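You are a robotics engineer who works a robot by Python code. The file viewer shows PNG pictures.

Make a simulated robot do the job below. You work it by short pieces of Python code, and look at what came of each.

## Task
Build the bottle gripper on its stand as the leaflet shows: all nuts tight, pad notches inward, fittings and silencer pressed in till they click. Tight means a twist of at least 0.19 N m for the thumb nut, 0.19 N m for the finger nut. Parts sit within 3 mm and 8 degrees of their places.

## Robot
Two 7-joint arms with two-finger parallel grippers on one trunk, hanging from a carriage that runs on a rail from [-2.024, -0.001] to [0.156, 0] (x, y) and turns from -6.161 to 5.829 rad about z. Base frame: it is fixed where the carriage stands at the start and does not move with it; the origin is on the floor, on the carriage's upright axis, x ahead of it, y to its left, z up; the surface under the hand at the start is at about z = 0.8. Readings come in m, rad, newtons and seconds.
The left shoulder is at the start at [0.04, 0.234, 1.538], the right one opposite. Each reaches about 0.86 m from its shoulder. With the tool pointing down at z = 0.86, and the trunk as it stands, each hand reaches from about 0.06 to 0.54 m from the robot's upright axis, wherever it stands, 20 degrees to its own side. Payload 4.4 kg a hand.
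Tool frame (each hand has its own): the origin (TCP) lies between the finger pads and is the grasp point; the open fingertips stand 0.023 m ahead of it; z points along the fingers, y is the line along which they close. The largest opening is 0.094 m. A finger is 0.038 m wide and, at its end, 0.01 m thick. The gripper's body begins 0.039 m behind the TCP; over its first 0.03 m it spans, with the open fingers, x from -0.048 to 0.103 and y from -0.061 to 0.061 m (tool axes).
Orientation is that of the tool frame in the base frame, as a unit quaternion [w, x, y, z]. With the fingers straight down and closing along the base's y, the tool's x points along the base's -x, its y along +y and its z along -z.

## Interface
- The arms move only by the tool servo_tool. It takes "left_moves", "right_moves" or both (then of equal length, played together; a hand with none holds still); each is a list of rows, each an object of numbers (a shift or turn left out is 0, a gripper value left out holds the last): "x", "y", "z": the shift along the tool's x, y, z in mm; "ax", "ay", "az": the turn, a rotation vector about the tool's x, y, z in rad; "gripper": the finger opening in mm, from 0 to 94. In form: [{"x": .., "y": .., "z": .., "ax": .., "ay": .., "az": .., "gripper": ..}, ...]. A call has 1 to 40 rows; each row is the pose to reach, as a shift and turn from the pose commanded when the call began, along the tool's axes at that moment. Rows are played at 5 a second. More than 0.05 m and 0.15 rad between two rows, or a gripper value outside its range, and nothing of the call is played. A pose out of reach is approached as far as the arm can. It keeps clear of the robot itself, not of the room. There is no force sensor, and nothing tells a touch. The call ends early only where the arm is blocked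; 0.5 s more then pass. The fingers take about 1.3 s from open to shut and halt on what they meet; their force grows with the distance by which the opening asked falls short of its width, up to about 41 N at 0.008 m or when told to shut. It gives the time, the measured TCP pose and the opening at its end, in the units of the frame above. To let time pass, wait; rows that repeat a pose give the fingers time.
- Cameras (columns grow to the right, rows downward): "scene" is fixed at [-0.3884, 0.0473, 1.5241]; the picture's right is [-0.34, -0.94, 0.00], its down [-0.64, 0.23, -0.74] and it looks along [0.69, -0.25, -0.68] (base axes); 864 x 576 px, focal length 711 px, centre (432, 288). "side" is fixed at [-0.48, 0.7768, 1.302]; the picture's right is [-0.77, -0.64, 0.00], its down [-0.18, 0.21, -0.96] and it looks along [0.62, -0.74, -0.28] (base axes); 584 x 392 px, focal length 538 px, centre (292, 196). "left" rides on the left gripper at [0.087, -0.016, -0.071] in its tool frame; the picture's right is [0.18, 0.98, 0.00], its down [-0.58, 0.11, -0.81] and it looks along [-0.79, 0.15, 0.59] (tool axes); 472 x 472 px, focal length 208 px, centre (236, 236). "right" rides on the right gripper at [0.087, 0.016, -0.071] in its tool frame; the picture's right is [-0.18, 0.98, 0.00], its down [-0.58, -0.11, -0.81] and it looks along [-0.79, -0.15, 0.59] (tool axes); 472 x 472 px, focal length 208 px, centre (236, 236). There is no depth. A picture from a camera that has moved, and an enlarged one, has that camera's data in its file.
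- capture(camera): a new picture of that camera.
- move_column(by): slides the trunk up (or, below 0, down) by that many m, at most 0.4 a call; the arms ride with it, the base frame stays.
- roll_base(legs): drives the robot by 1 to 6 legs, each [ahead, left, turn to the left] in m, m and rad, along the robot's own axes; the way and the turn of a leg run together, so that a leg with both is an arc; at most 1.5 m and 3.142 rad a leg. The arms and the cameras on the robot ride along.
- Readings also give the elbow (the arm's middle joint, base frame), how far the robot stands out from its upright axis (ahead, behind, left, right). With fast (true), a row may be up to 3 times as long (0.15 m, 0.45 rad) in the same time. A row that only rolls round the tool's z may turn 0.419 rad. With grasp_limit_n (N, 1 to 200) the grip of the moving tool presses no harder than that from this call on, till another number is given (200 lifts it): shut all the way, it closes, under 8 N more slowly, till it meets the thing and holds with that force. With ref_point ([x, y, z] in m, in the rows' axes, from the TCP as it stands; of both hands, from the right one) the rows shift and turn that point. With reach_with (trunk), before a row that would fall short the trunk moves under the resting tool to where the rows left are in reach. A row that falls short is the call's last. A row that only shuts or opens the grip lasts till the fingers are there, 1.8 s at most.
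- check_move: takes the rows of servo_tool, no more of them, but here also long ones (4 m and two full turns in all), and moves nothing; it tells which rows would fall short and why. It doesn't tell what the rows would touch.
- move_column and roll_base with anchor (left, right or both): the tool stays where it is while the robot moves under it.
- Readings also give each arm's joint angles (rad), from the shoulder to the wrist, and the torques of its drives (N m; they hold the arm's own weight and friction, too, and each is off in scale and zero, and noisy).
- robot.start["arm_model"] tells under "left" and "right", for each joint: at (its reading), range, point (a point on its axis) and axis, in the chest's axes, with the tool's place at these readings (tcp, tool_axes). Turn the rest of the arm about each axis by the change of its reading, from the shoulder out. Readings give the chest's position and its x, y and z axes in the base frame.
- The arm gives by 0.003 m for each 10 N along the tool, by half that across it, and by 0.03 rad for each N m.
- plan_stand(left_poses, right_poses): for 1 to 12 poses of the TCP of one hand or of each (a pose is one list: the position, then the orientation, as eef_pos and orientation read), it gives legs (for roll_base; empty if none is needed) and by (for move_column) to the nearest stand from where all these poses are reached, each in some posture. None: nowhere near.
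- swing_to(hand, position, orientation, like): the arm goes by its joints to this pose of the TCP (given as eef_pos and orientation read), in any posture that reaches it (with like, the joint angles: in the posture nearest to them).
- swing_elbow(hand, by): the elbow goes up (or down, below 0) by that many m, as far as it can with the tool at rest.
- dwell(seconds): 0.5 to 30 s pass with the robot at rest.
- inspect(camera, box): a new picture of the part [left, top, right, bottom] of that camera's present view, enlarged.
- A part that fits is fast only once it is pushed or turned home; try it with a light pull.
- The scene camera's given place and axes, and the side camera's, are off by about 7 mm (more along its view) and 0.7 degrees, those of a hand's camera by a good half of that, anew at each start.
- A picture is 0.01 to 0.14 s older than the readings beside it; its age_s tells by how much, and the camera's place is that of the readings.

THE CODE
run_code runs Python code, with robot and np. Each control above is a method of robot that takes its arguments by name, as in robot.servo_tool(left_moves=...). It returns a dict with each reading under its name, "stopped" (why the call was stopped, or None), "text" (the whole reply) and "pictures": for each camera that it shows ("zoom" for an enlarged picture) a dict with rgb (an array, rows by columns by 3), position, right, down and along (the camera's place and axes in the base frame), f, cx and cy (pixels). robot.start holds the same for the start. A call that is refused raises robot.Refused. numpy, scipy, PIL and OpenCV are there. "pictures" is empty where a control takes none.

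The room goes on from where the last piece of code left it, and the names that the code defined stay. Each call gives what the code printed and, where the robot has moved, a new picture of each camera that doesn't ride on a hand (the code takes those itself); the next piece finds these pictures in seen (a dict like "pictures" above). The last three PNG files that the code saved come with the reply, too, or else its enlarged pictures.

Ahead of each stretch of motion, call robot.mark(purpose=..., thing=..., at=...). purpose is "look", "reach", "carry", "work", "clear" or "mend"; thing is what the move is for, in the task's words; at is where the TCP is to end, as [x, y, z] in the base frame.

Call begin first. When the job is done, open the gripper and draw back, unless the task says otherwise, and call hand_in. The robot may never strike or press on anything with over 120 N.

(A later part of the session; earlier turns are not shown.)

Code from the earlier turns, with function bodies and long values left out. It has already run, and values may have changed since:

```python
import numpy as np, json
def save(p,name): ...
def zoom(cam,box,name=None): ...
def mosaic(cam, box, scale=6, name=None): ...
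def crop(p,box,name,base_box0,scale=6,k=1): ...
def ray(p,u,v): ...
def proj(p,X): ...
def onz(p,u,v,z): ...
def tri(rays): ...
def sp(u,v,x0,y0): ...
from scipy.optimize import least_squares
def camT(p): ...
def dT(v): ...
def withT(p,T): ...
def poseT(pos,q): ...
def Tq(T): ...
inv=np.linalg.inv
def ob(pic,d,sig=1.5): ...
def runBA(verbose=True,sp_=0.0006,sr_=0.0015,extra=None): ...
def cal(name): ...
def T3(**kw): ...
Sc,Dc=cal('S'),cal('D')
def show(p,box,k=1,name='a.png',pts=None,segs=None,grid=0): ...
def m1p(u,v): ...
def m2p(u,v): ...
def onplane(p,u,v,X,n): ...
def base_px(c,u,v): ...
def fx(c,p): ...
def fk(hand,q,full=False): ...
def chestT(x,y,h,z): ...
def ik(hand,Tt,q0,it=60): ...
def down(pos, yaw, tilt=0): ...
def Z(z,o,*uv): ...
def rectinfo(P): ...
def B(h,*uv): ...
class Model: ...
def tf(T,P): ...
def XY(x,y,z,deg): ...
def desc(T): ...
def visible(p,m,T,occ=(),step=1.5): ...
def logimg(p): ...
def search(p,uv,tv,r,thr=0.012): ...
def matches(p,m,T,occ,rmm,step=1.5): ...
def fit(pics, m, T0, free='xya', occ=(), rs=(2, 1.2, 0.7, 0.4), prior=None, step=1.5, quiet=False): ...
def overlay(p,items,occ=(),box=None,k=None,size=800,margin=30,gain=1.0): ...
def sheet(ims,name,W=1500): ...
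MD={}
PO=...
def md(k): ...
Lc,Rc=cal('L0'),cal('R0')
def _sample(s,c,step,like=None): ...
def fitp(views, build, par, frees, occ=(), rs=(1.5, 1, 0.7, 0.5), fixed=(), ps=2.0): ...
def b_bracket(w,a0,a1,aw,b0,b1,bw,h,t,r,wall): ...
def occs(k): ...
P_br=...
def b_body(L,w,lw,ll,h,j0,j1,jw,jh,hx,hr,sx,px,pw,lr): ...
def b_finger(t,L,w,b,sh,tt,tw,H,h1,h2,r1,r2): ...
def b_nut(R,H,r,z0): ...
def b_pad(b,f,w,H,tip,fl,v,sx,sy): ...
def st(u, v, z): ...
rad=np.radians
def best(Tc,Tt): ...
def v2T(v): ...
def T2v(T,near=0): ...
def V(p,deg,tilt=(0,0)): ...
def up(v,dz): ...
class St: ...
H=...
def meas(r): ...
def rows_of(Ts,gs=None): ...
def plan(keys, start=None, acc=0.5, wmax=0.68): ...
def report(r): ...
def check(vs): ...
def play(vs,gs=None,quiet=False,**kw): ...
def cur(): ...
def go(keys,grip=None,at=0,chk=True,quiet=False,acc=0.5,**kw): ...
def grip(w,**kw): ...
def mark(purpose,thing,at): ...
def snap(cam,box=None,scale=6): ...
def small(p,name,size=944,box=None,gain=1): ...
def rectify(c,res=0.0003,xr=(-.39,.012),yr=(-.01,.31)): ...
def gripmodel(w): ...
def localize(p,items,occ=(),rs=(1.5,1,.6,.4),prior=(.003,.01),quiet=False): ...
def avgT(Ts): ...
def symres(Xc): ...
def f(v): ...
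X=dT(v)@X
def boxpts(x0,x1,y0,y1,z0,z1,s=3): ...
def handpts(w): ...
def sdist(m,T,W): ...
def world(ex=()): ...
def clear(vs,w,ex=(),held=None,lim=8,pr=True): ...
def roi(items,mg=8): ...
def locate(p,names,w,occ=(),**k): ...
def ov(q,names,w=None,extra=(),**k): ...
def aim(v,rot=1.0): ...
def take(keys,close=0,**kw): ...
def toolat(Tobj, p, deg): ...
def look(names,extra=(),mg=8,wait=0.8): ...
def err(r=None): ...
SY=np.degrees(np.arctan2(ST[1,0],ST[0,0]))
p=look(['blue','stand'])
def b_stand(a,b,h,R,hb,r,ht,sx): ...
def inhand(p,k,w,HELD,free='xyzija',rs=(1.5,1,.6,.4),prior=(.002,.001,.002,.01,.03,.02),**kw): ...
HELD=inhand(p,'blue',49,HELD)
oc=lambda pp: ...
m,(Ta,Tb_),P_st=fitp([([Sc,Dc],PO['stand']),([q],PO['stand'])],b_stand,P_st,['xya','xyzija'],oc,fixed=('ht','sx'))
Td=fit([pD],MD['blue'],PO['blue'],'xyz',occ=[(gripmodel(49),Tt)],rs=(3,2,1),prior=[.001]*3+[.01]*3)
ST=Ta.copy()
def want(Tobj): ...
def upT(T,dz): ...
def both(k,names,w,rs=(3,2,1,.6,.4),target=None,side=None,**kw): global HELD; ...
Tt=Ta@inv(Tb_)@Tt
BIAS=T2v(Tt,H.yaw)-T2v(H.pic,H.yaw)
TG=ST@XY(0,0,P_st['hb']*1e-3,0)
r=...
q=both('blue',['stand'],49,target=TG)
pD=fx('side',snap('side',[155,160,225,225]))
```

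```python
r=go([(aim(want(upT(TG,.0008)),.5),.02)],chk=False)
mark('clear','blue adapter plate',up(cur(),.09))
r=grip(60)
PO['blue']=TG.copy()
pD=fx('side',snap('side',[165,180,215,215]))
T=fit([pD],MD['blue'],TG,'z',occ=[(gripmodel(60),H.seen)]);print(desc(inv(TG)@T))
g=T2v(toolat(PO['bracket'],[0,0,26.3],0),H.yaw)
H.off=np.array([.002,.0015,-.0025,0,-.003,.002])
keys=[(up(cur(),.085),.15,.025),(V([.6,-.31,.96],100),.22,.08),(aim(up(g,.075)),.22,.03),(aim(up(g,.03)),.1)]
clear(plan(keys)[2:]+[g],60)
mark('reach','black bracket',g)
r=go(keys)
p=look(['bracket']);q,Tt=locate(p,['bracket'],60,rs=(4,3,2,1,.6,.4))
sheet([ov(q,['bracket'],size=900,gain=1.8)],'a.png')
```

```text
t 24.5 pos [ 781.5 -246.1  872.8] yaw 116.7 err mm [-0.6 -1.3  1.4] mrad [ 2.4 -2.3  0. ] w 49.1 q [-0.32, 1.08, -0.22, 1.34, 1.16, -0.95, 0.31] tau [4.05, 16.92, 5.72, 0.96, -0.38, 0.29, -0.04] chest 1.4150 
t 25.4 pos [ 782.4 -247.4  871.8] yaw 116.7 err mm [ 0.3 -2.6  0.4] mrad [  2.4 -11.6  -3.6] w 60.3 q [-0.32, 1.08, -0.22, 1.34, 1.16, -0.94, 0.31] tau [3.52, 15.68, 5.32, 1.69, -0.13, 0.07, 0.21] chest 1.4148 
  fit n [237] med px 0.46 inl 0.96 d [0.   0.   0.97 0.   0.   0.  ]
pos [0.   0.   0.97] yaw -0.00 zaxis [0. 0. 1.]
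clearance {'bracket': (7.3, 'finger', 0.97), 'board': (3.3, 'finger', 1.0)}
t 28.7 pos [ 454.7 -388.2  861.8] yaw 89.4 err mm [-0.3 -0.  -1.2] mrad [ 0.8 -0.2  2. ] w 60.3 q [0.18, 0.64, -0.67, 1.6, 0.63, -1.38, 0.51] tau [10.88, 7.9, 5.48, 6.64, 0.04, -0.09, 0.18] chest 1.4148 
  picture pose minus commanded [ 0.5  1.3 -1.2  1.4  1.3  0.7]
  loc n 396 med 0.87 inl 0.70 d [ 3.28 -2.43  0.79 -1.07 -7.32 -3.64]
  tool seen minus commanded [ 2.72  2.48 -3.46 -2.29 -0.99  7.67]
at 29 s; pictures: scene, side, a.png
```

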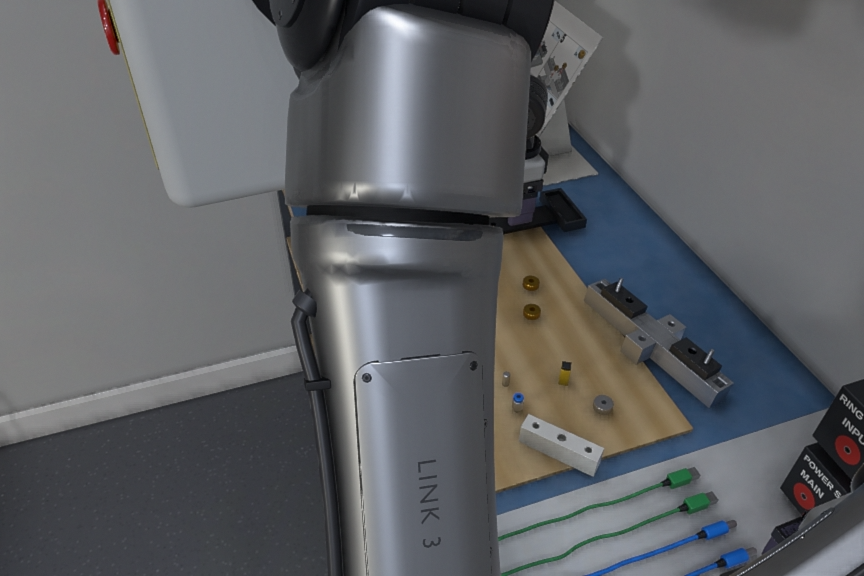

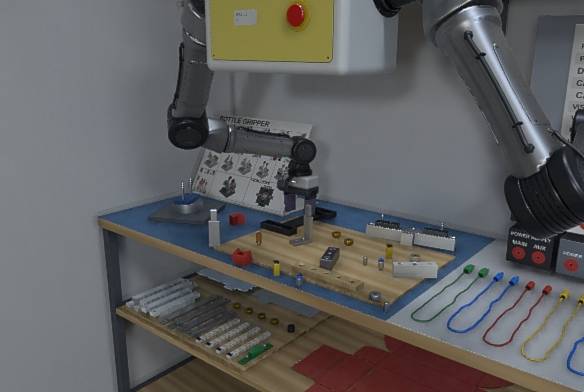

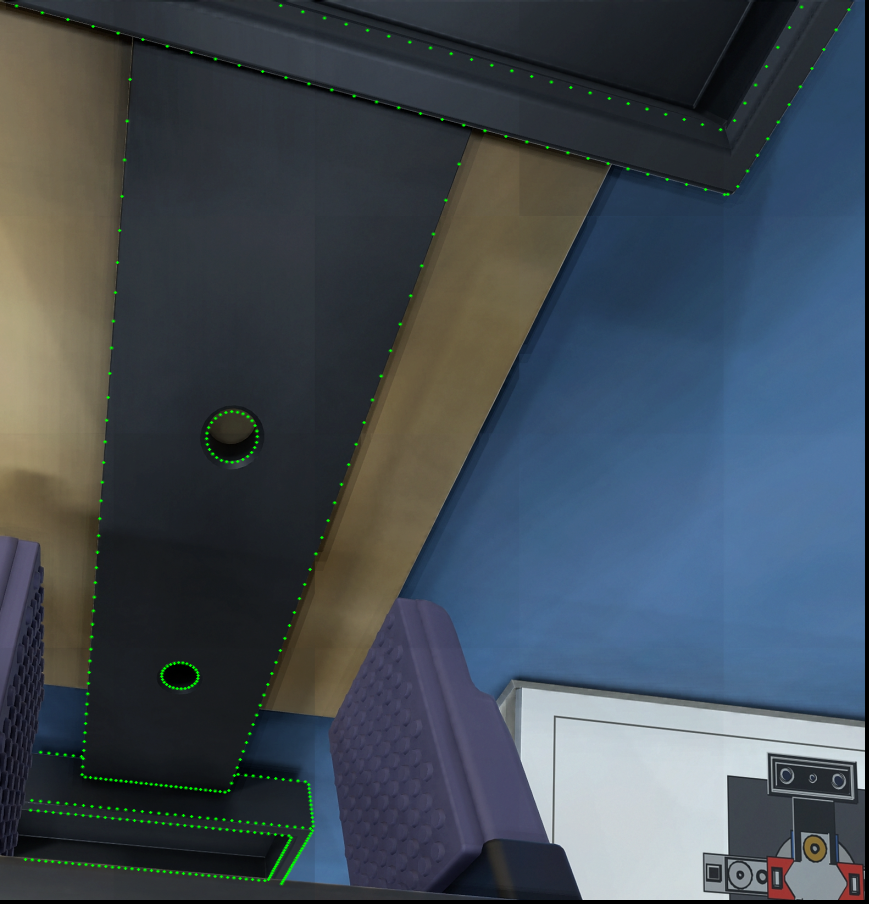

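```python
SEAT=ST[2,3]+.0436;PO['blue'][2,3]=SEAT
def b_bracket(w,a0,a1,aw,b0,b1,bw,h,t,r,wall):
    return Model().box(-b0,a0,-w,w,0,t,vert=False).box(a0,a1,-aw,aw,0,h).box(-b1,-b0,-bw,bw,0,h).circle(30,0,t,r).circle(-30,0,t,r).circle(30,0,t-1,r-1).circle(-30,0,t-1,r-1).rect(a0+wall,a1-wall,-aw+wall,aw-wall,h-1.3).rect(-b1+wall,-b0-wall,-bw+wall,bw-wall,h-1.3)
P_br.update(h=18,t=8,r=5.5,wall=5.3)
oc=lambda pp:[(gripmodel(60),Tt)] if pp is q else occs('bracket')
T0=PO['bracket'].copy();T0[2,3]-=.0006
MD['bracket'],(Ta,Tb_),P_br=fitp([([Sc,Dc,Rc,Lc],T0),([q],T0)],b_bracket,P_br,['xyza','xyzija'],oc,fixed=('t',),rs=(1,.7,.5))
PO['bracket']=Ta;q=withT(q,Ta@inv(Tb_)@camT(q));Tt=camT(q)@inv(X);H.off=T2v(Tt,H.yaw)-cur();print(np.round(H.off*1e3,1))
sheet([ov(q,['bracket'],size=800,gain=1.8)],'a.png')
g=T2v(toolat(PO['bracket'],[0,0,26.3],0),H.yaw)
HELD=inv(v2T(g))@PO['bracket']
over=V(st(0,0,.948),SY-180)
keys=[(up(g,.07),.15,.04),(V([.50,-.31,.945],50),.22,.06),(V([.66,-.25,.962],-25),.22,.06),(up(over,.012),.2,.012),(over,.05)]
vs=plan(keys,start=g);clear(vs[2:],44,ex=['bracket'],held=(MD['bracket'],HELD),lim=15);print(len(vs),check([g]+vs+[up(over,-.07)]))
```

```text
{'w': 21.92, 'a0': 76.09, 'a1': 109.99, 'aw': 54.06, 'b0': 76.14, 'b1': 115.92, 'bw': 47.96, 'h': 17.65, 'r': 5.59, 'wall': 5.3} med 0.41 inl 0.90
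    pos [ 456.9  -386.74  804.21] yaw 89.35 zaxis [0. 0. 1.]
    pos [ 456.91 -386.37  804.57] yaw 89.35 zaxis [0.0044 0.0025 1.    ]
[ 2.5  2.  -3.8 -2.2  1.5  3.3]
clearance {}
24 every row is in reach
at 29 s; pictures: scene, side, a.png
```

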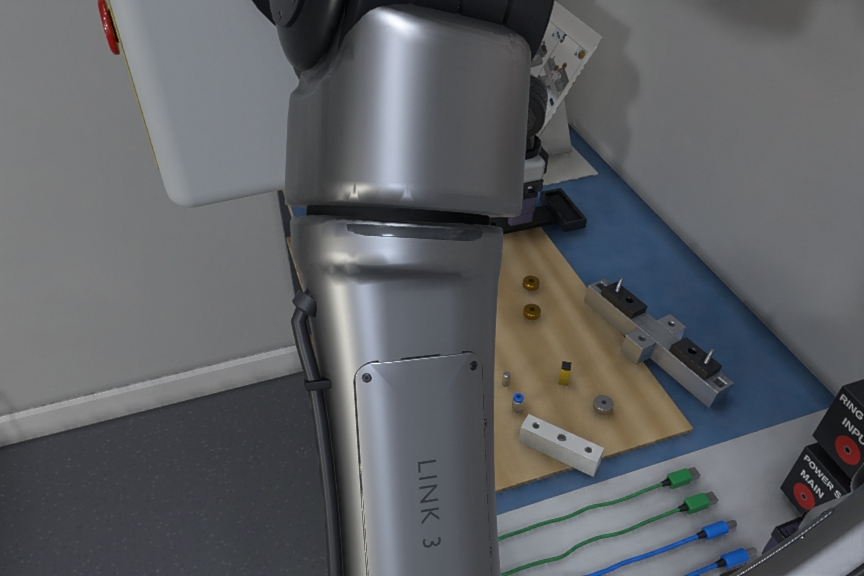

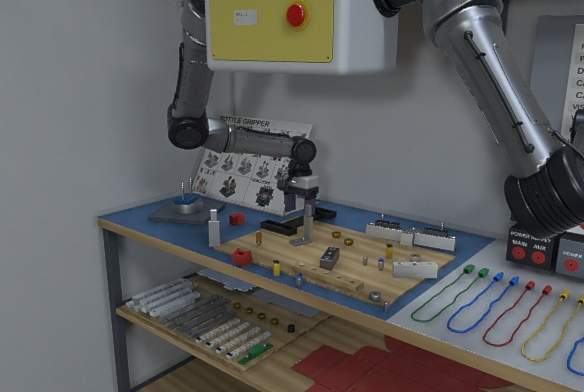

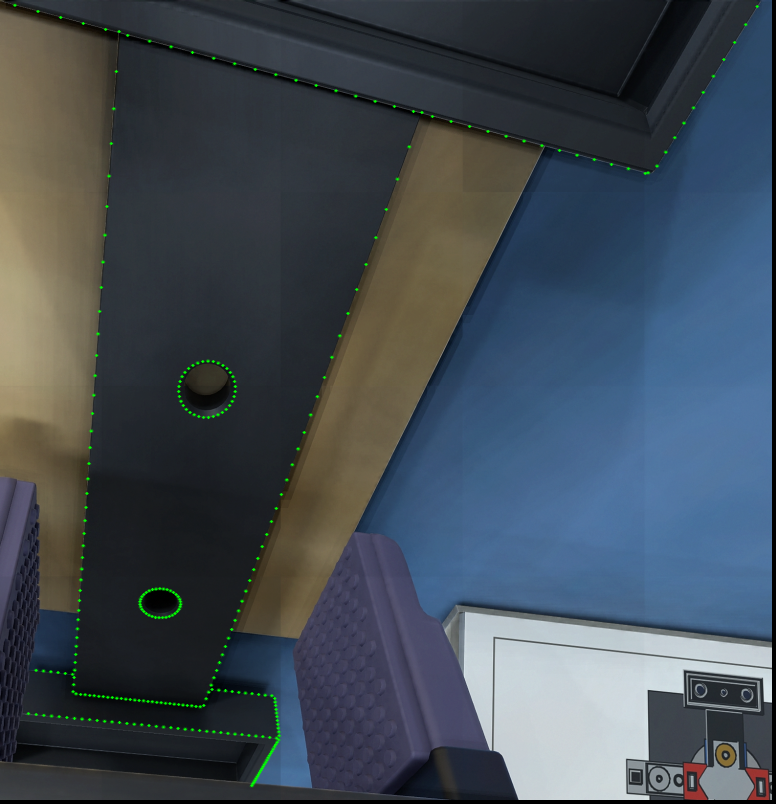

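```python
def pick(g,lo,hi,close=0,speed=.05,rot=.6,**kw):
    e0=T2v(H.pic,H.yaw)-cur();e1=err()
    r=go([(aim(g,rot),speed)],chk=False)
    d=err()[2]-(e0[2]+e1[2])/2
    if d>0.003: raise RuntimeError('blocked? %.1f'%(d*1e3))
    r=grip(close,**kw)
    assert lo<r['left_gripper_width']*1e3<hi
    return r
r=pick(g,40,46)
H.off=np.array([.002,.002,-.0027,0,-.003,.002])
over=aim(V(st(0,0,.9435),SY-180))
keys=[(up(cur(),.07),.15,.04),(V([.50,-.31,.945],50),.22,.06),(V([.66,-.25,.962],-25),.22,.06),(up(over,.014),.2,.012),(over,.05)]
mark('carry','black bracket',V(st(0,0,.88),0))
r=go(keys)
TG=ST@XY(0,0,0,180);TG[2,3]=SEAT+.012
BIAS=np.array([.002,.0025,-.0007,0,0,0])
q=both('bracket',['stand','blue'],43,target=TG,rs=(4,3,2,1,.6,.4))
def sidecheck(k,target,w,box=None):
    c=fx('side',robot.start['pictures']['side']);uv=proj(c,tf(PO[k],md(k).sample(np.array([500.,0,0]),5)[0]*1e-3))
    bx=box or [*(uv.min(0)-8),*(uv.max(0)+8)]
    pD=fx('side',snap('side',bx));oc=[(gripmodel(w),H.seen)]+[(md(j),PO[j]) for j in PO if j!=k]
    Td=fit([pD],md(k),PO[k],'xyz',occ=oc,rs=(2,1.5,1),prior=[.001]*3+[.01]*3,quiet=True);print('  SIDE vs target',desc(inv(target)@Td))
    return overlay(pD,[(md(k),PO[k])],occ=oc,box=np.array(bx)*6,size=700,gain=1.5)
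sheet([ov(q,['bracket','stand','blue'],size=750,gain=1.6),sidecheck('bracket',TG,43)],'a.png')
```

```text
t 29.8 pos [ 455.  -389.1  832.4] yaw 89.4 err mm [ 0.6 -0.4 -1.9] mrad [-1.4 -1.9  4.8] w 60.3 q [0.18, 0.61, -0.68, 1.51, 0.61, -1.3, 0.48] tau [11.97, 6.31, 4.97, 6.36, 0.09, -0.07, 0.11] chest 1.4148 
t 31.2 pos [ 454.9 -389.3  832.3] yaw 89.4 err mm [ 0.5 -0.6 -2. ] mrad [-1.4 -1.9  4.8] w 43.5 q [0.18, 0.61, -0.68, 1.51, 0.61, -1.3, 0.48] tau [11.32, 6.94, 5.03, 6.82, 0.0, 0.04, 0.15] chest 1.4148 
t 36.5 pos [ 782.7 -246.7  943.1] yaw -63.2 err mm [-0.1 -0.9 -3.1] mrad [ 1.6 -1.3  1. ] w 43.5 q [0.0, 1.48, -0.88, 1.54, 1.48, -0.69, -2.66] tau [7.17, 21.65, 6.25, 0.9, 0.03, 0.03, 0.18] chest 1.4148 
  picture pose minus commanded [-0.5 -0.1 -2.5  1.6 -2.3  3.9]
  fit n [190] med px 0.94 inl 0.72 d [ 0.23 -0.01 -0.85 11.58  2.86 -0.24]
  in hand pos [ 0.23  0.01 27.15] yaw 0.01 zaxis [ 0.0029  0.0116 -0.9999]
  loc n 101 med 0.25 inl 0.90 d [  2.88  -3.08  -3.56   1.8  -10.81 -12.03]
  seen-cmd [ 3.14 -2.4  -3.77  0.07  6.05 -9.96] seen-picture [  3.67  -2.29  -1.22  -1.57   8.32 -13.89]
  PART vs target pos [ 4.6  -0.57 61.52] yaw -0.05 zaxis [ 0.0056 -0.0263  0.9996]
  SIDE vs target pos [ 4.38  2.   60.58] yaw -0.05 zaxis [ 0.0056 -0.0263  0.9996]
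at 36 s; pictures: scene, side, a.png
```

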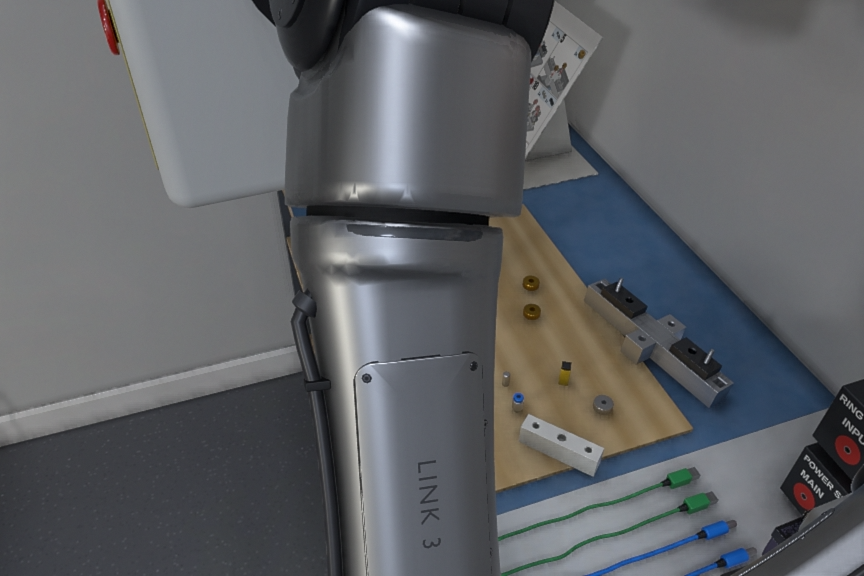

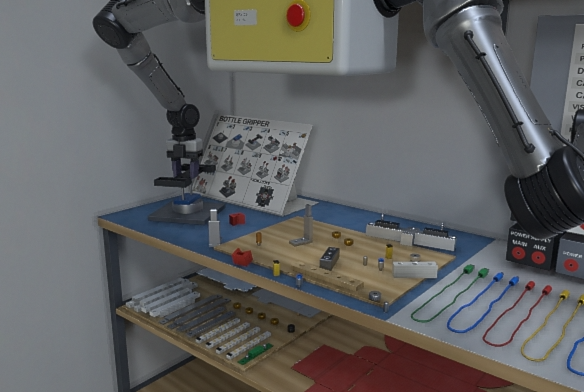

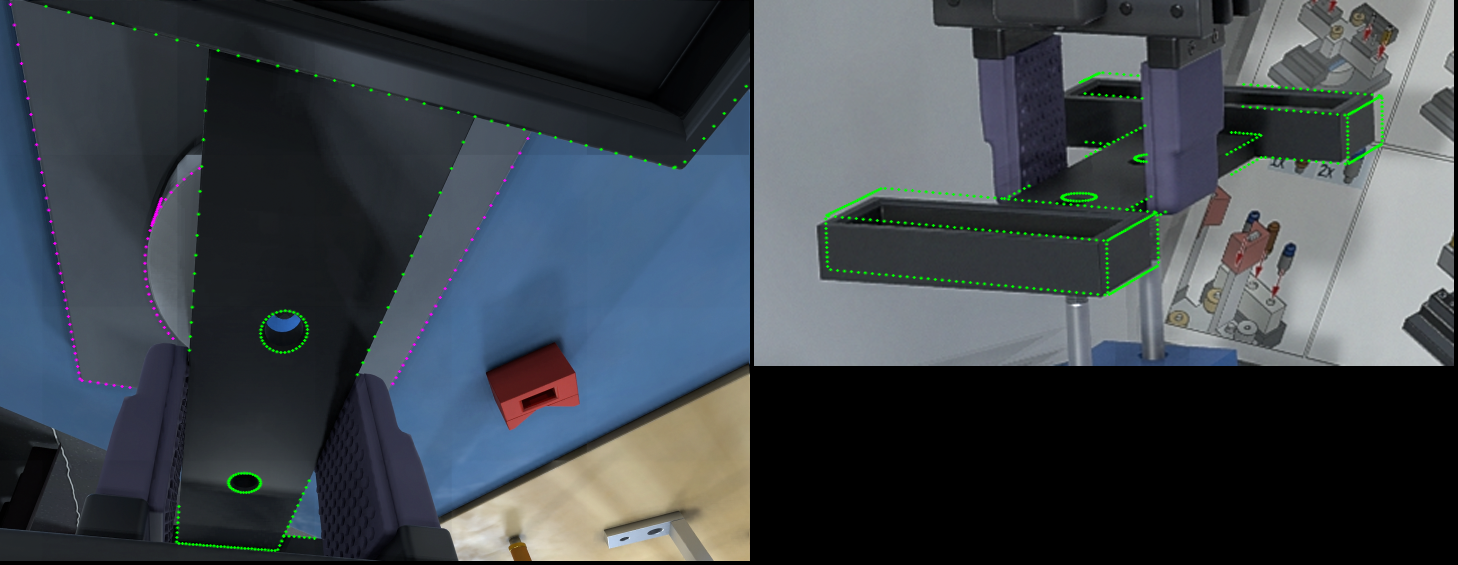

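```python
lib5=r'''
def sidesnap(items,mg=8):
    c=fx('side',robot.start['pictures']['side']);uv=np.concatenate([proj(c,tf(T,m.sample(np.array([500.,0,0]),5)[0]*1e-3)) for m,T in items])
    bx=np.array([*(uv.min(0)-mg),*(uv.max(0)+mg)]);p=fx('side',snap('side',list(bx)));p['box']=bx*6;return p
def jointfit(p,pD,k,names,w,T0,HELD0,rs=(3,2,1,.6,.4),hp=(.002,.0005,.002,.006,.03,.02),tp=(.003,.003,.002,.003,.003,.003),Tinit=None):
    # unknowns: tool pose (base frame), part in hand, small shift of the side picture
    x=np.zeros(14);v0=T2v(T0,H.yaw)
    if Tinit is not None: x[:6]=T2v(Tinit,H.yaw)-v0
    def un(x): return v2T(v0+x[:6]),(HELD0@dT(x[6:12]) if k else None)
    near=[j for j in PO if j!=k and np.linalg.norm(PO[j][:3,3]-T0[:3,3])<.35]
    for rmm in rs:
        Tt,Hd=un(x);pc=withT(p,Tt@X);oc=[(gripmodel(w),Tt)]+[(md(j),PO[j]) for j in near]+([(md(k),Tt@Hd)] if k else [])
        Ms=[(PO[j],matches(pc,md(j),PO[j],oc,rmm)) for j in names]
        W=np.concatenate([tf(T,a[0]) for T,a in Ms]);q_=np.concatenate([a[1] for _,a in Ms]);n_=np.concatenate([a[2] for _,a in Ms])
        if k: Ph,qh,nh,_=matches(pc,md(k),Tt@Hd,oc,min(rmm,1.2))
        sd=pD is not None and k
        if sd:
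            Pd,qd,nd,_=matches(pD,md(k),Tt@Hd,oc,max(rmm,.9));Md=[(PO[j],matches(pD,md(j),PO[j],oc,.9)) for j in names]
            Wd=np.concatenate([tf(T,a[0]) for T,a in Md]);qs=np.concatenate([a[1] for _,a in Md]);ns=np.concatenate([a[2] for _,a in Md]);b=pD['box']
            ok=(qs[:,0]>b[0])&(qs[:,0]<b[2])&(qs[:,1]>b[1])&(qs[:,1]<b[3]);Wd,qs,ns=Wd[ok],qs[ok],ns[ok]
        fs=max(1,rmm*2)
        def parts(x):
            Tt,Hd=un(x);o=[((proj(withT(p,Tt@X),W)-q_)*n_).sum(1)]
            if k and len(Ph): o.append(((proj(withT(p,X),tf(Hd,Ph))-qh)*nh).sum(1))
            if sd and len(Pd):
                o.append(((proj(pD,tf(Tt@Hd,Pd))+x[12:]*1e3-qd)*nd).sum(1))
                if len(Wd): o.append(((proj(pD,Wd)+x[12:]*1e3-qs)*ns).sum(1))
            return o
        def f(x):
            e=np.concatenate(parts(x));e=np.sign(e)*fs*np.sqrt(np.log1p((e/fs)**2))
            return np.r_[e/3.5,x[:6]/tp,x[6:12]/hp,x[12:]/.0005]
        s=least_squares(f,x,x_scale=1e-3,method='lm');x=s.x
    C=np.sqrt(np.diag(inv(s.jac.T@s.jac)))
    print('  joint',[(len(e),round(float(np.median(abs(e))),2)) for e in parts(x)],'seen-read',np.round(x[:6]*1e3,1),'sd',np.round(C[:6]*1e3,1),'side px',np.round(x[12:]*1e3,1))
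    return un(x)
def readT():
    return v2T((T2v(H.pic,H.yaw)+T2v(meas(H.last),H.yaw))/2)
def both(k,names,w,target=None,side=True,rs=(3,2,1,.6,.4),fresh=True,**kw):
    global HELD,BIAS
    if fresh:
        if k: PO[k]=v2T(T2v(meas(H.last),H.yaw)+BIAS)@HELD
        H.p=look(([k] if k else [])+names);H.pD=sidesnap([(md(k),PO[k])],14) if side and k else None
    T0=readT();Tt,Hd=jointfit(H.p,H.pD,k,names,w,T0,HELD if k else None,rs,Tinit=v2T(T2v(T0,H.yaw)+BIAS),**kw)
    H.seen=Tt;H.off=T2v(Tt,H.yaw)-cur();H.bias=T2v(Tt,H.yaw)-T2v(T0,H.yaw);H.hist.append((cur(),T0,Tt))
    print('  seen-cmd',np.round(H.off*1e3,2))
    if k: HELD=Hd;PO[k]=Tt@HELD;print('  in hand',desc(HELD))
    if target is not None: print('  PART vs target',desc(inv(target)@PO[k]))
    return withT(H.p,Tt@X)
def views(q,k,names,name='a.png',size=750,gain=1.5,focus=None,margin=60):
    w=H.last['left_gripper_width']*1e3;al=([k] if k else [])+names;box=None
    if focus is not None:
        uv=proj(q,tf(PO[focus],md(focus).sample(np.array([500.,0,0]),5)[0]*1e-3));box=np.clip([*(uv.min(0)-margin),*(uv.max(0)+margin)],0,2832)
    ims=[ov(q,al,size=size,gain=gain,box=box)]
    if k and H.pD is not None: ims.append(overlay(H.pD,[(md(j),PO[j]) for j in al],occ=[(gripmodel(w),H.seen)],box=H.pD['box'],size=min(size,650),gain=gain))
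    sheet(ims,name)
'''
open('mot.py','a').write(lib5);exec(lib5);H.hist=[]
HELD=inv(v2T(g))@Ta
for k in('pad1',): print(desc(PO[k]))
q=both('bracket',['stand','blue','pad1','finger2','sil'],43,target=TG,rs=(4,3,2,1,.6,.4))
views(q,'bracket',['stand','blue','pad1','finger2','sil'])
```

```text
pos [ 608.52 -279.56  797.  ] yaw 162.25 zaxis [0. 0. 1.]
  picture pose minus commanded [-0.5 -0.1 -2.5  1.6 -2.3  3.9]
  joint [(358, 0.38), (197, 0.49), (466, 0.34), (345, 0.4)] seen-read [ 4.6  1.3 -1.3  0.3  1.5  0.6] sd [0.1 0.2 0.1 0.7 1.2 0.8] side px [0.1 0.3]
  seen-cmd [ 4.24  0.81 -4.11  1.93 -0.31  3.02]
  in hand pos [ 0.35  0.16 27.44] yaw -0.09 zaxis [-0.003  -0.0036 -1.    ]
  PART vs target pos [ 2.34  1.32 60.88] yaw 0.16 zaxis [-0.0001  0.0033  1.    ]
at 36 s; pictures: a.png
```

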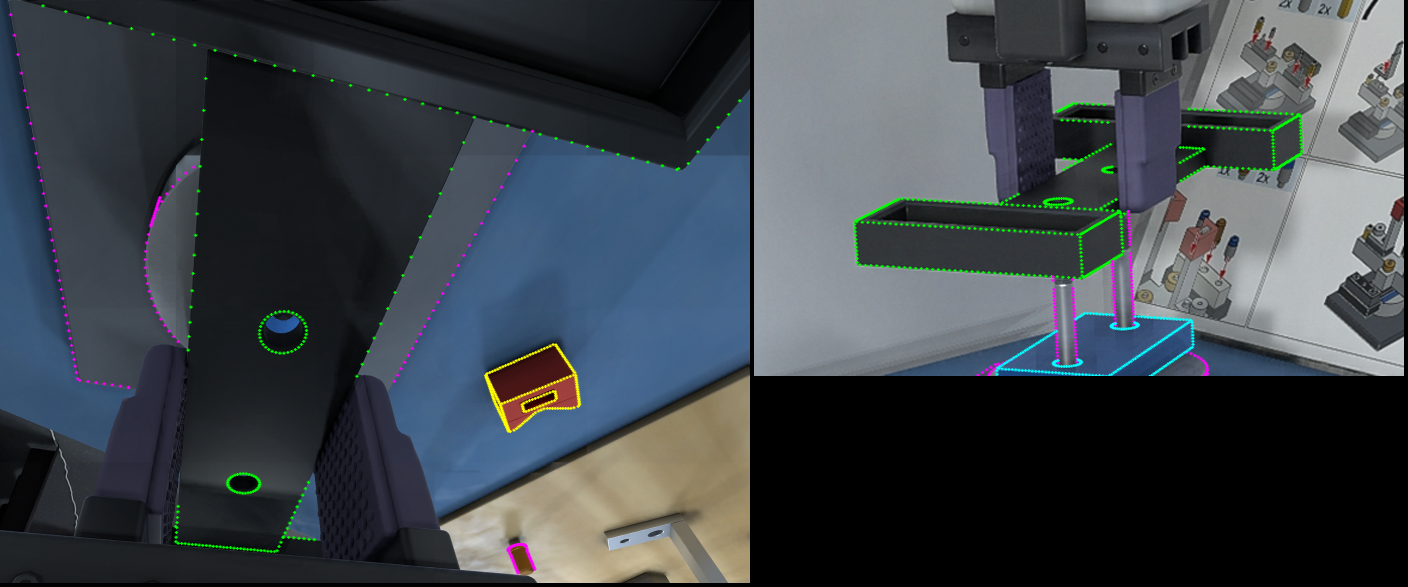

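```python
BIAS=H.bias.copy()
def ez(): return ((T2v(H.pic,H.yaw)-cur())[2]+err()[2])/2
e0=ez()
r=go([(aim(want(upT(TG,.057)),.6),.02,.002),(aim(want(upT(TG,.047)),.6),.02)],chk=False)
if err()[2]-e0<0.003:
    r=go([(aim(want(upT(TG,.012)),.6),.06,.005),(aim(want(upT(TG,.0003)),.6),.03)],chk=False)
q=both('bracket',['stand','blue','pad1'],43,target=TG)
views(q,'bracket',['stand','blue','pad1'])
```

```text
t 37.7 pos [ 781.7 -244.1  928.9] yaw -63.2 err mm [ 1.2  0.3 -3.4] mrad [ 3.6 -2.8  2.7] w 43.5 q [-0.0, 1.45, -0.88, 1.51, 1.46, -0.69, -2.66] tau [6.67, 20.92, 5.96, 0.72, 0.01, 0.09, 0.18] chest 1.4148 
t 39.2 pos [ 780.9 -243.9  883.1] yaw -63.2 err mm [ 0.4  0.5 -2.5] mrad [ 3.6 -2.8  2.7] w 43.5 q [0.02, 1.32, -0.89, 1.38, 1.42, -0.69, -2.71] tau [7.15, 20.71, 5.77, 0.84, 0.1, -0.13, 0.18] chest 1.4148 
  picture pose minus commanded [ 0.4 -0.3 -1.9  5.1 -4.3  4.1]
  joint [(432, 0.5), (170, 0.64), (448, 0.37), (341, 0.38)] seen-read [ 3.7  1.1 -0.3 -1.5  0.7  0.2] sd [0.1 0.1 0.1 0.5 1.1 0.7] side px [0.1 0.3]
  seen-cmd [ 4.12  1.18 -2.51  2.81 -2.78  3.56]
  in hand pos [ 0.35  0.18 27.54] yaw -0.10 zaxis [-0.0031 -0.0048 -1.    ]
  PART vs target pos [-0.34 -0.04  1.8 ] yaw 0.11 zaxis [-0.0016  0.0039  1.    ]
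at 39 s; pictures: scene, side, a.png
```

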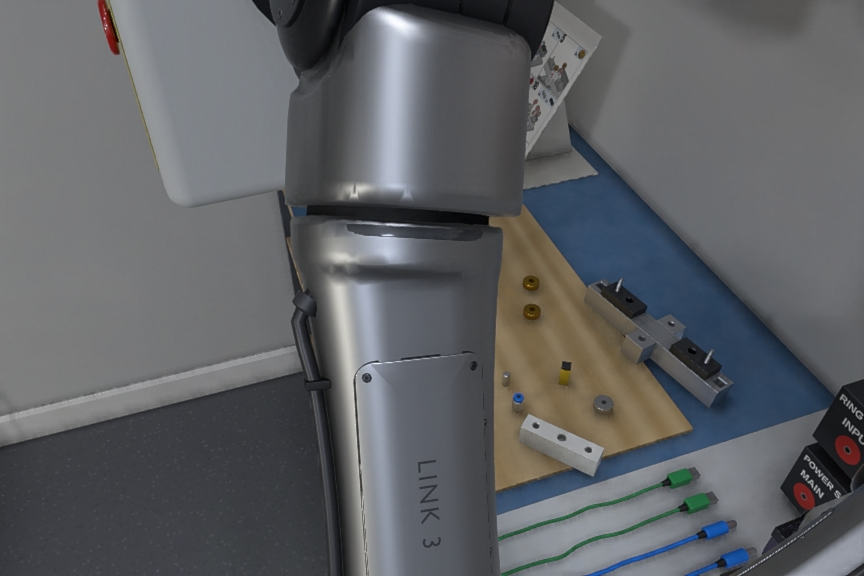

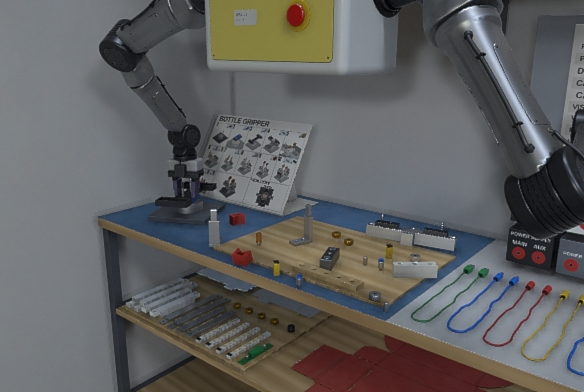

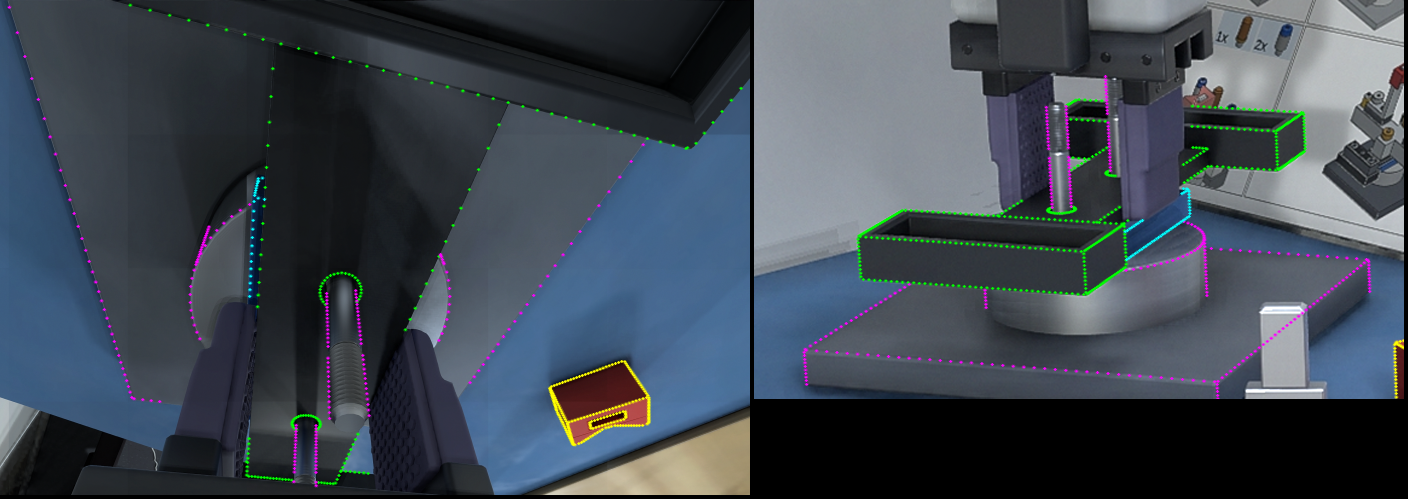

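```python
r=go([(aim(want(upT(TG,-.0003)),.5),.02)],chk=False)
mark('clear','black bracket',up(cur(),.08))
r=grip(56)
PO['bracket']=TG.copy()
pD=sidesnap([(MD['bracket'],TG)]);T=fit([pD],MD['bracket'],TG,'zyia',occ=[(gripmodel(56),H.seen)]+occs('bracket'));print(desc(inv(TG)@T))
H.off=np.array([.002,.002,-.003,0,0,.003])
def pre(k,p,deg,h,near=None): return T2v(toolat(PO[k],np.array(p)+[0,0,h],deg),H.yaw if near is None else rad(near))
g=pre('body',[0,0,34.7],0,0,15)
keys=[(up(cur(),.08),.15,.025),(V([.45,-.36,.975],-20),.23,.1),(aim(pre('body',[0,0,34.7],0,75,15)),.23,.03),(aim(pre('body',[0,0,34.7],0,30,15)),.08)]
clear(plan(keys)[3:]+[g],94)
mark('reach','gripper body',g)
r=go(keys,grip=94,at=.3)
BIAS=np.array([.001,.001,-.001,0,0,0])
q=both(None,['body'],94,rs=(4,3,2,1,.6,.4));print(desc(inv(H.seen)@PO['body']))
views(q,None,['body'],size=900)
```

```text
t 39.9 pos [ 781.  -245.3  882.1] yaw -63.2 err mm [ 0.4 -0.6 -1.4] mrad [ 4.  -1.8  4.3] w 43.5 q [0.02, 1.32, -0.89, 1.37, 1.42, -0.7, -2.71] tau [6.57, 20.2, 5.86, 1.19, 0.07, 0.3, 0.18] chest 1.4148 
t 40.6 pos [ 780.9 -245.3  882.1] yaw -63.8 err mm [ 0.3 -0.6 -1.4] mrad [-4.9 -3.5  5.3] w 56.1 q [0.02, 1.32, -0.89, 1.37, 1.42, -0.69, -2.72] tau [6.28, 20.24, 5.61, 0.84, 0.13, 0.03, 0.11] chest 1.4148 
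  fit n [449] med px 0.36 inl 0.92 d [ 0.   -0.48 -0.18 -2.05  0.   -7.64]
pos [ 0.   -0.48 -0.18] yaw -0.44 zaxis [0.     0.0021 1.    ]
clearance {'body': (1.9, 'finger', 0.98)}
t 45.3 pos [ 141.2 -471.   869.4] yaw 15.4 err mm [ 1.5 -1.7  0.8] mrad [ 0.6  0.8 -0.2] w 93.9 q [0.58, -0.04, -0.95, 1.0, 0.52, -1.49, -0.55] tau [17.91, -7.35, 3.27, 7.27, 0.15, -0.01, 0.11] chest 1.4148 
  picture pose minus commanded [ 2.8 -2.   0.5  0.6  0.5  3. ]
  joint [(729, 1.0)] seen-read [ 1.1  0.5 -2.5  1.1  3.   2.6] sd [0.1 0.1 0.1 0.5 1.5 1.4] side px [0. 0.]
  seen-cmd [ 3.25 -1.33 -1.86  1.72  3.61  3.99]
pos [-0.35 -3.15 66.23] yaw 0.10 zaxis [ 0.     -0.0037 -1.    ]
at 45 s; pictures: scene, side, a.png
```

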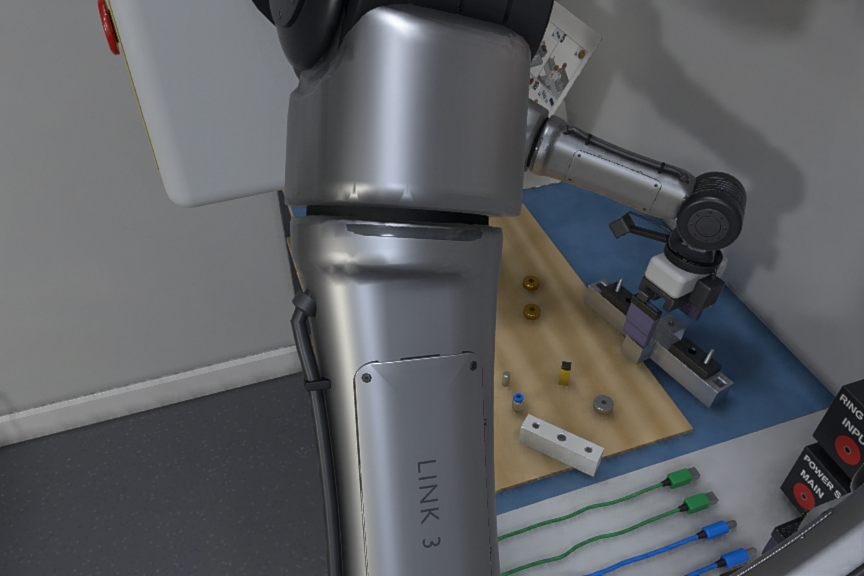

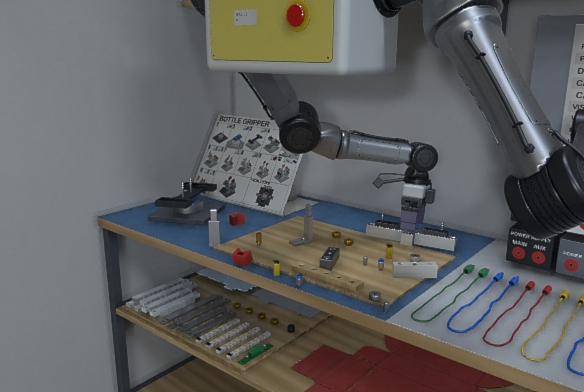

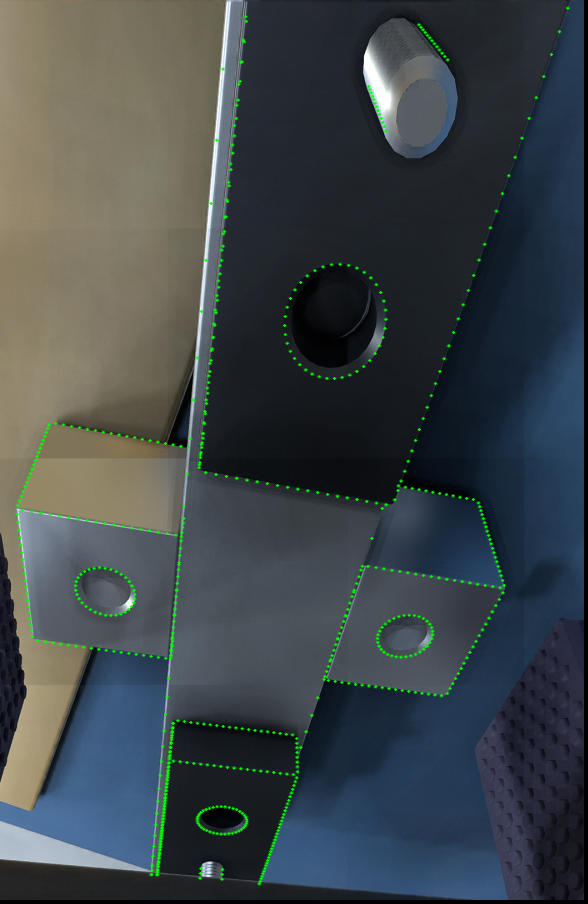

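```python
BIAS=H.bias.copy()
r=go([(aim(pre('body',[0,0,34.7],0,23),.6),.03)],chk=False)
q=both(None,['body'],94,rs=(2,1,.6,.4));rel=inv(H.seen)@PO['body'];print(desc(rel))
if abs(rel[1,3])<.0015:
    r=pick(g,84,92,speed=.03)
    HELD=inv(v2T(g))@PO['body'];Tb0=PO['body'].copy();BIAS=H.bias.copy()
    q=both('body',['sensor1','nuts1'],89,side=False)
views(q,None,['body'],size=800)
```

```text
t 46.6 pos [ 139.8 -465.3  859.9] yaw 15.4 err mm [ 1.3 -0.1 -0.6] mrad [ 1.6  2.9 -0.8] w 93.9 q [0.56, -0.05, -0.96, 0.98, 0.51, -1.47, -0.55] tau [17.1, -6.49, 3.02, 7.5, 0.17, -0.1, 0.14] chest 1.4148 
  picture pose minus commanded [-0.7 -0.3 -0.5  2.5  1.  -0.2]
  joint [(742, 0.95)] seen-read [ 1.4 -0.  -1.4  0.8  2.9  0.8] sd [0.  0.  0.1 0.5 1.3 1.1] side px [0. 0.]
  seen-cmd [ 1.7  -0.23 -1.97  2.83  4.85  0.29]
pos [ 1.04  1.57 57.47] yaw 0.11 zaxis [ 0.0027 -0.002  -1.    ]
at 47 s; pictures: scene, side, a.png
```

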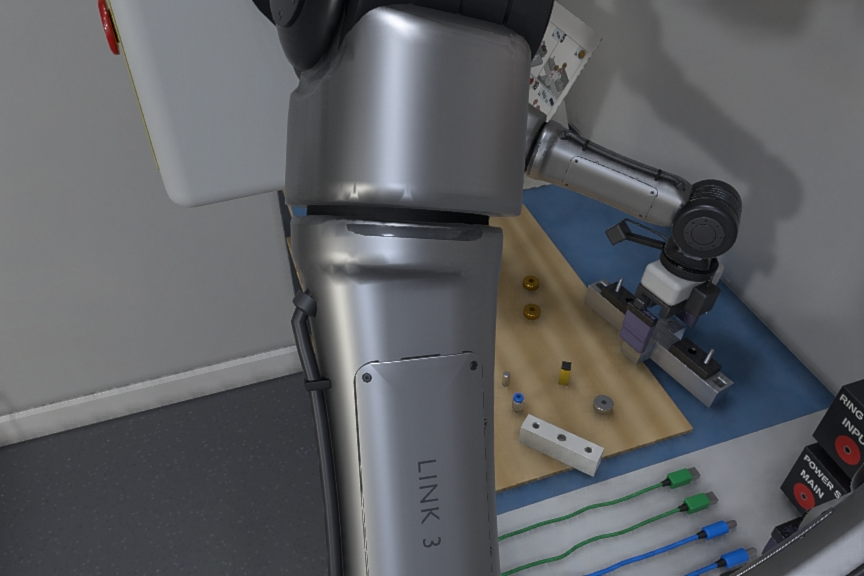

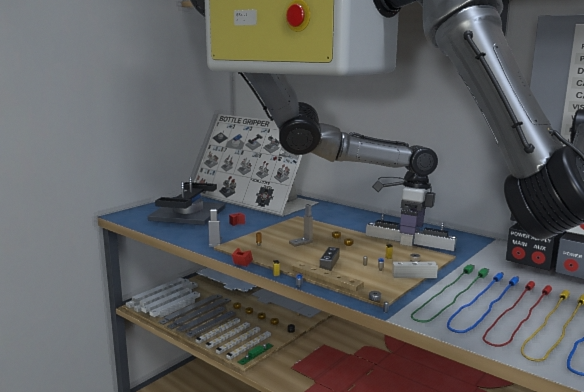

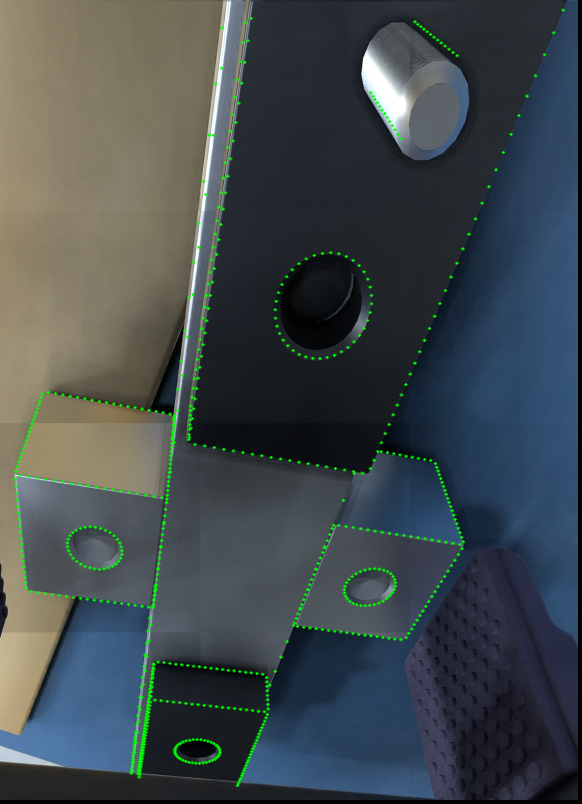

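```python
H.off[:2]=[.0022,-.0006];BIAS=H.bias.copy()
r=pick(g,84,92,speed=.03)
HELD=inv(v2T(g))@PO['body'];Tb0=PO['body'].copy()
c=cur()
over=V(st(0,0,.9085+.008+.0347),SY-90)-np.array([.0035,.0015,-.004,0,0,0])
lift=up(c,.07);lift[4:]*=.4
keys=[(lift,.1,.04),(V([.33,-.38,.975],18),.2,.08),(V([.62,-.28,.985],24),.2,.08),(up(over,.022),.18,.02),(over,.05)]
clear(plan(keys)[3:],89,ex=['body'],held=(MD['body'],HELD),lim=15)
mark('carry','gripper body',V(st(0,0,.897),0))
r=go(keys,acc=.35)
TG=ST@XY(0,0,0,-90);TG[2,3]=SEAT+.020
BIAS=np.array([.003,.002,-.001,0,0,0])
q=both('body',['stand','bracket','blue','pad1'],89,target=TG,rs=(4,3,2,1,.6,.4),hp=(.002,.0005,.002,.02,.03,.01))
views(q,'body',['stand','bracket','blue','pad1'])
```

```text
t 48.0 pos [ 138.5 -464.   838. ] yaw 15.5 err mm [-1.  -0.7  0.3] mrad [ 4.3 -5.3  3.9] w 93.9 q [0.56, -0.07, -0.96, 0.9, 0.5, -1.39, -0.57] tau [16.6, -6.75, 2.76, 7.51, 0.11, -0.19, 0.19] chest 1.4148 
t 49.0 pos [ 138.8 -464.   837.8] yaw 15.5 err mm [-0.7 -0.7  0.1] mrad [ 4.3 -5.3  3.9] w 90.0 q [0.56, -0.07, -0.96, 0.9, 0.5, -1.39, -0.57] tau [17.19, -7.14, 2.56, 7.33, 0.05, -0.15, 0.17] chest 1.4148 
clearance {'stand': (12.0, 'held', 1.0)}
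t 54.9 pos [ 780.6 -245.5  953.2] yaw 26.8 err mm [-0.7 -0.2 -2. ] mrad [ 2.8 -2.4  1.5] w 90.0 q [-0.46, 1.46, -0.36, 1.57, 1.43, -0.76, -1.08] tau [7.9, 20.0, 7.87, 0.77, 0.19, -0.07, 0.1] chest 1.4122 
  picture pose minus commanded [-0.1 -0.4 -1.8 -0.  -2.2  1.8]
  joint [(572, 0.77), (549, 1.05), (804, 0.35), (368, 0.55)] seen-read [ 4.5  2.2 -1.1  6.   0.7 -1.4] sd [0.1 0.1 0.1 0.4 0.9 0.9] side px [0.6 0.4]
  seen-cmd [ 4.13  1.91 -2.96  7.37 -1.62  0.21]
  in hand pos [ 0.19  0.13 35.14] yaw 0.01 zaxis [-0.0041  0.     -1.    ]
  PART vs target pos [ 0.9  -0.09 55.34] yaw 0.37 zaxis [-0.0032  0.0013  1.    ]
at 55 s; pictures: scene, side, a.png
```

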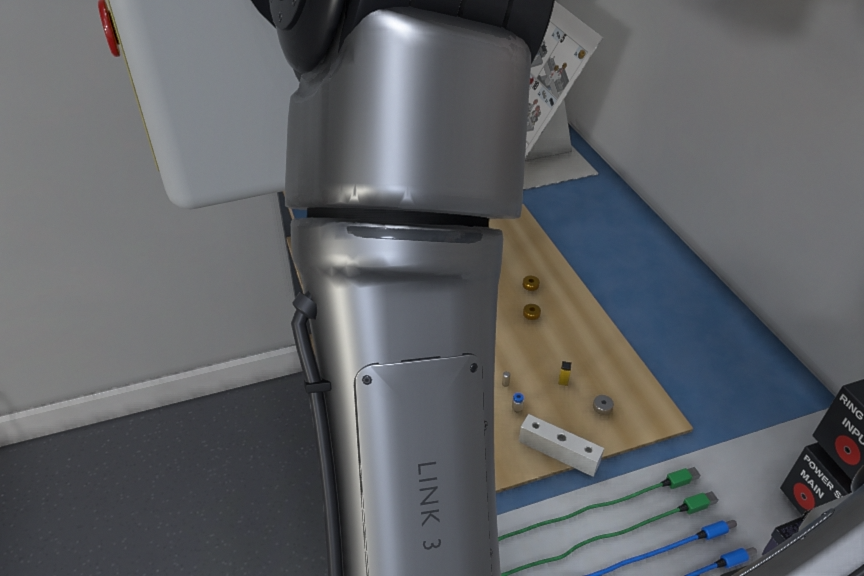

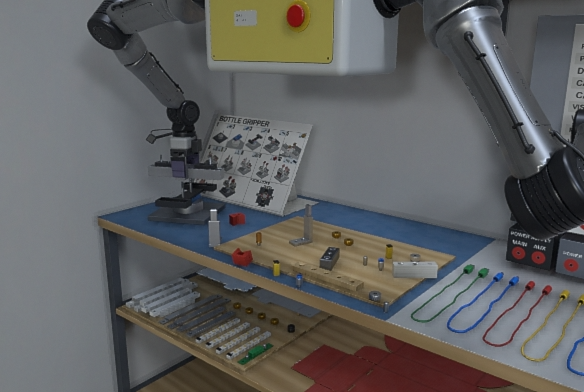

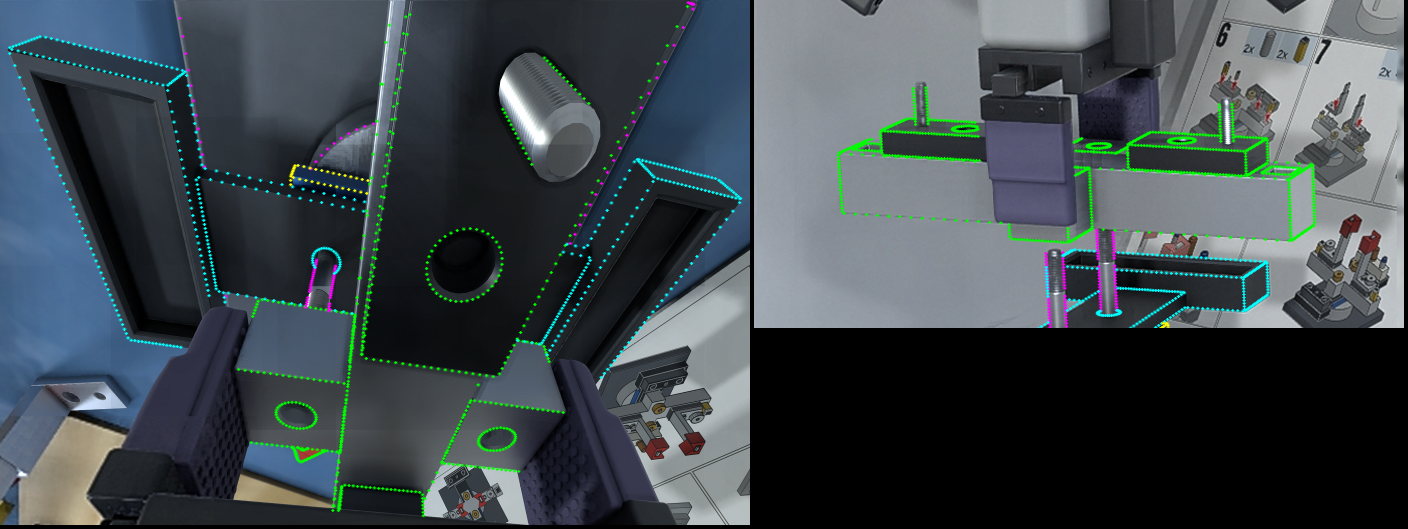

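```python
BIAS=H.bias.copy();e0=ez();H.off[0]-=.0003
r=go([(aim(want(upT(TG,.049)),.6),.025,.002),(aim(want(upT(TG,.039)),.6),.02)],chk=False)
if err()[2]-e0<0.003:
    r=go([(aim(want(upT(TG,.01)),.6),.05,.005),(aim(want(upT(TG,-.001)),.6),.025)],chk=False)
q=both('body',['stand','bracket','blue'],89,target=TG)
views(q,'body',['stand','bracket','blue'])
```

```text
t 56.1 pos [ 781.3 -246.5  936.2] yaw 26.2 err mm [ 0.4 -0.9 -2.7] mrad [-4.  -2.4  1.8] w 89.9 q [-0.4, 1.39, -0.37, 1.53, 1.38, -0.8, -1.11] tau [7.25, 20.96, 8.01, 1.33, 0.04, 0.04, 0.17] chest 1.4122 
t 57.7 pos [ 780.1 -246.8  898.5] yaw 26.6 err mm [-0.8 -1.2 -0.4] mrad [ 2.3 -2.  -0.1] w 89.9 q [-0.3, 1.26, -0.4, 1.42, 1.31, -0.84, -1.18] tau [5.82, 20.58, 7.23, 2.04, 0.08, 0.2, 0.13] chest 1.4123 
  picture pose minus commanded [ 0.2 -0.6 -1.4  1.9 -1.6  0.4]
  joint [(461, 1.44), (479, 1.21), (769, 0.37), (408, 0.33)] seen-read [ 5.2  2.6 -1.3  4.1 -0.8  0.6] sd [0.  0.1 0.1 0.4 1.  0.7] side px [ 0.1 -0. ]
  seen-cmd [ 4.9   1.71 -2.19  6.23 -2.57  0.78]
  in hand pos [ 0.18  0.2  35.24] yaw 0.00 zaxis [-0.0047 -0.001  -1.    ]
  PART vs target pos [ 0.81 -0.76 -0.34] yaw 0.12 zaxis [0.0007 0.0021 1.    ]
at 58 s; pictures: scene, side, a.png
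```

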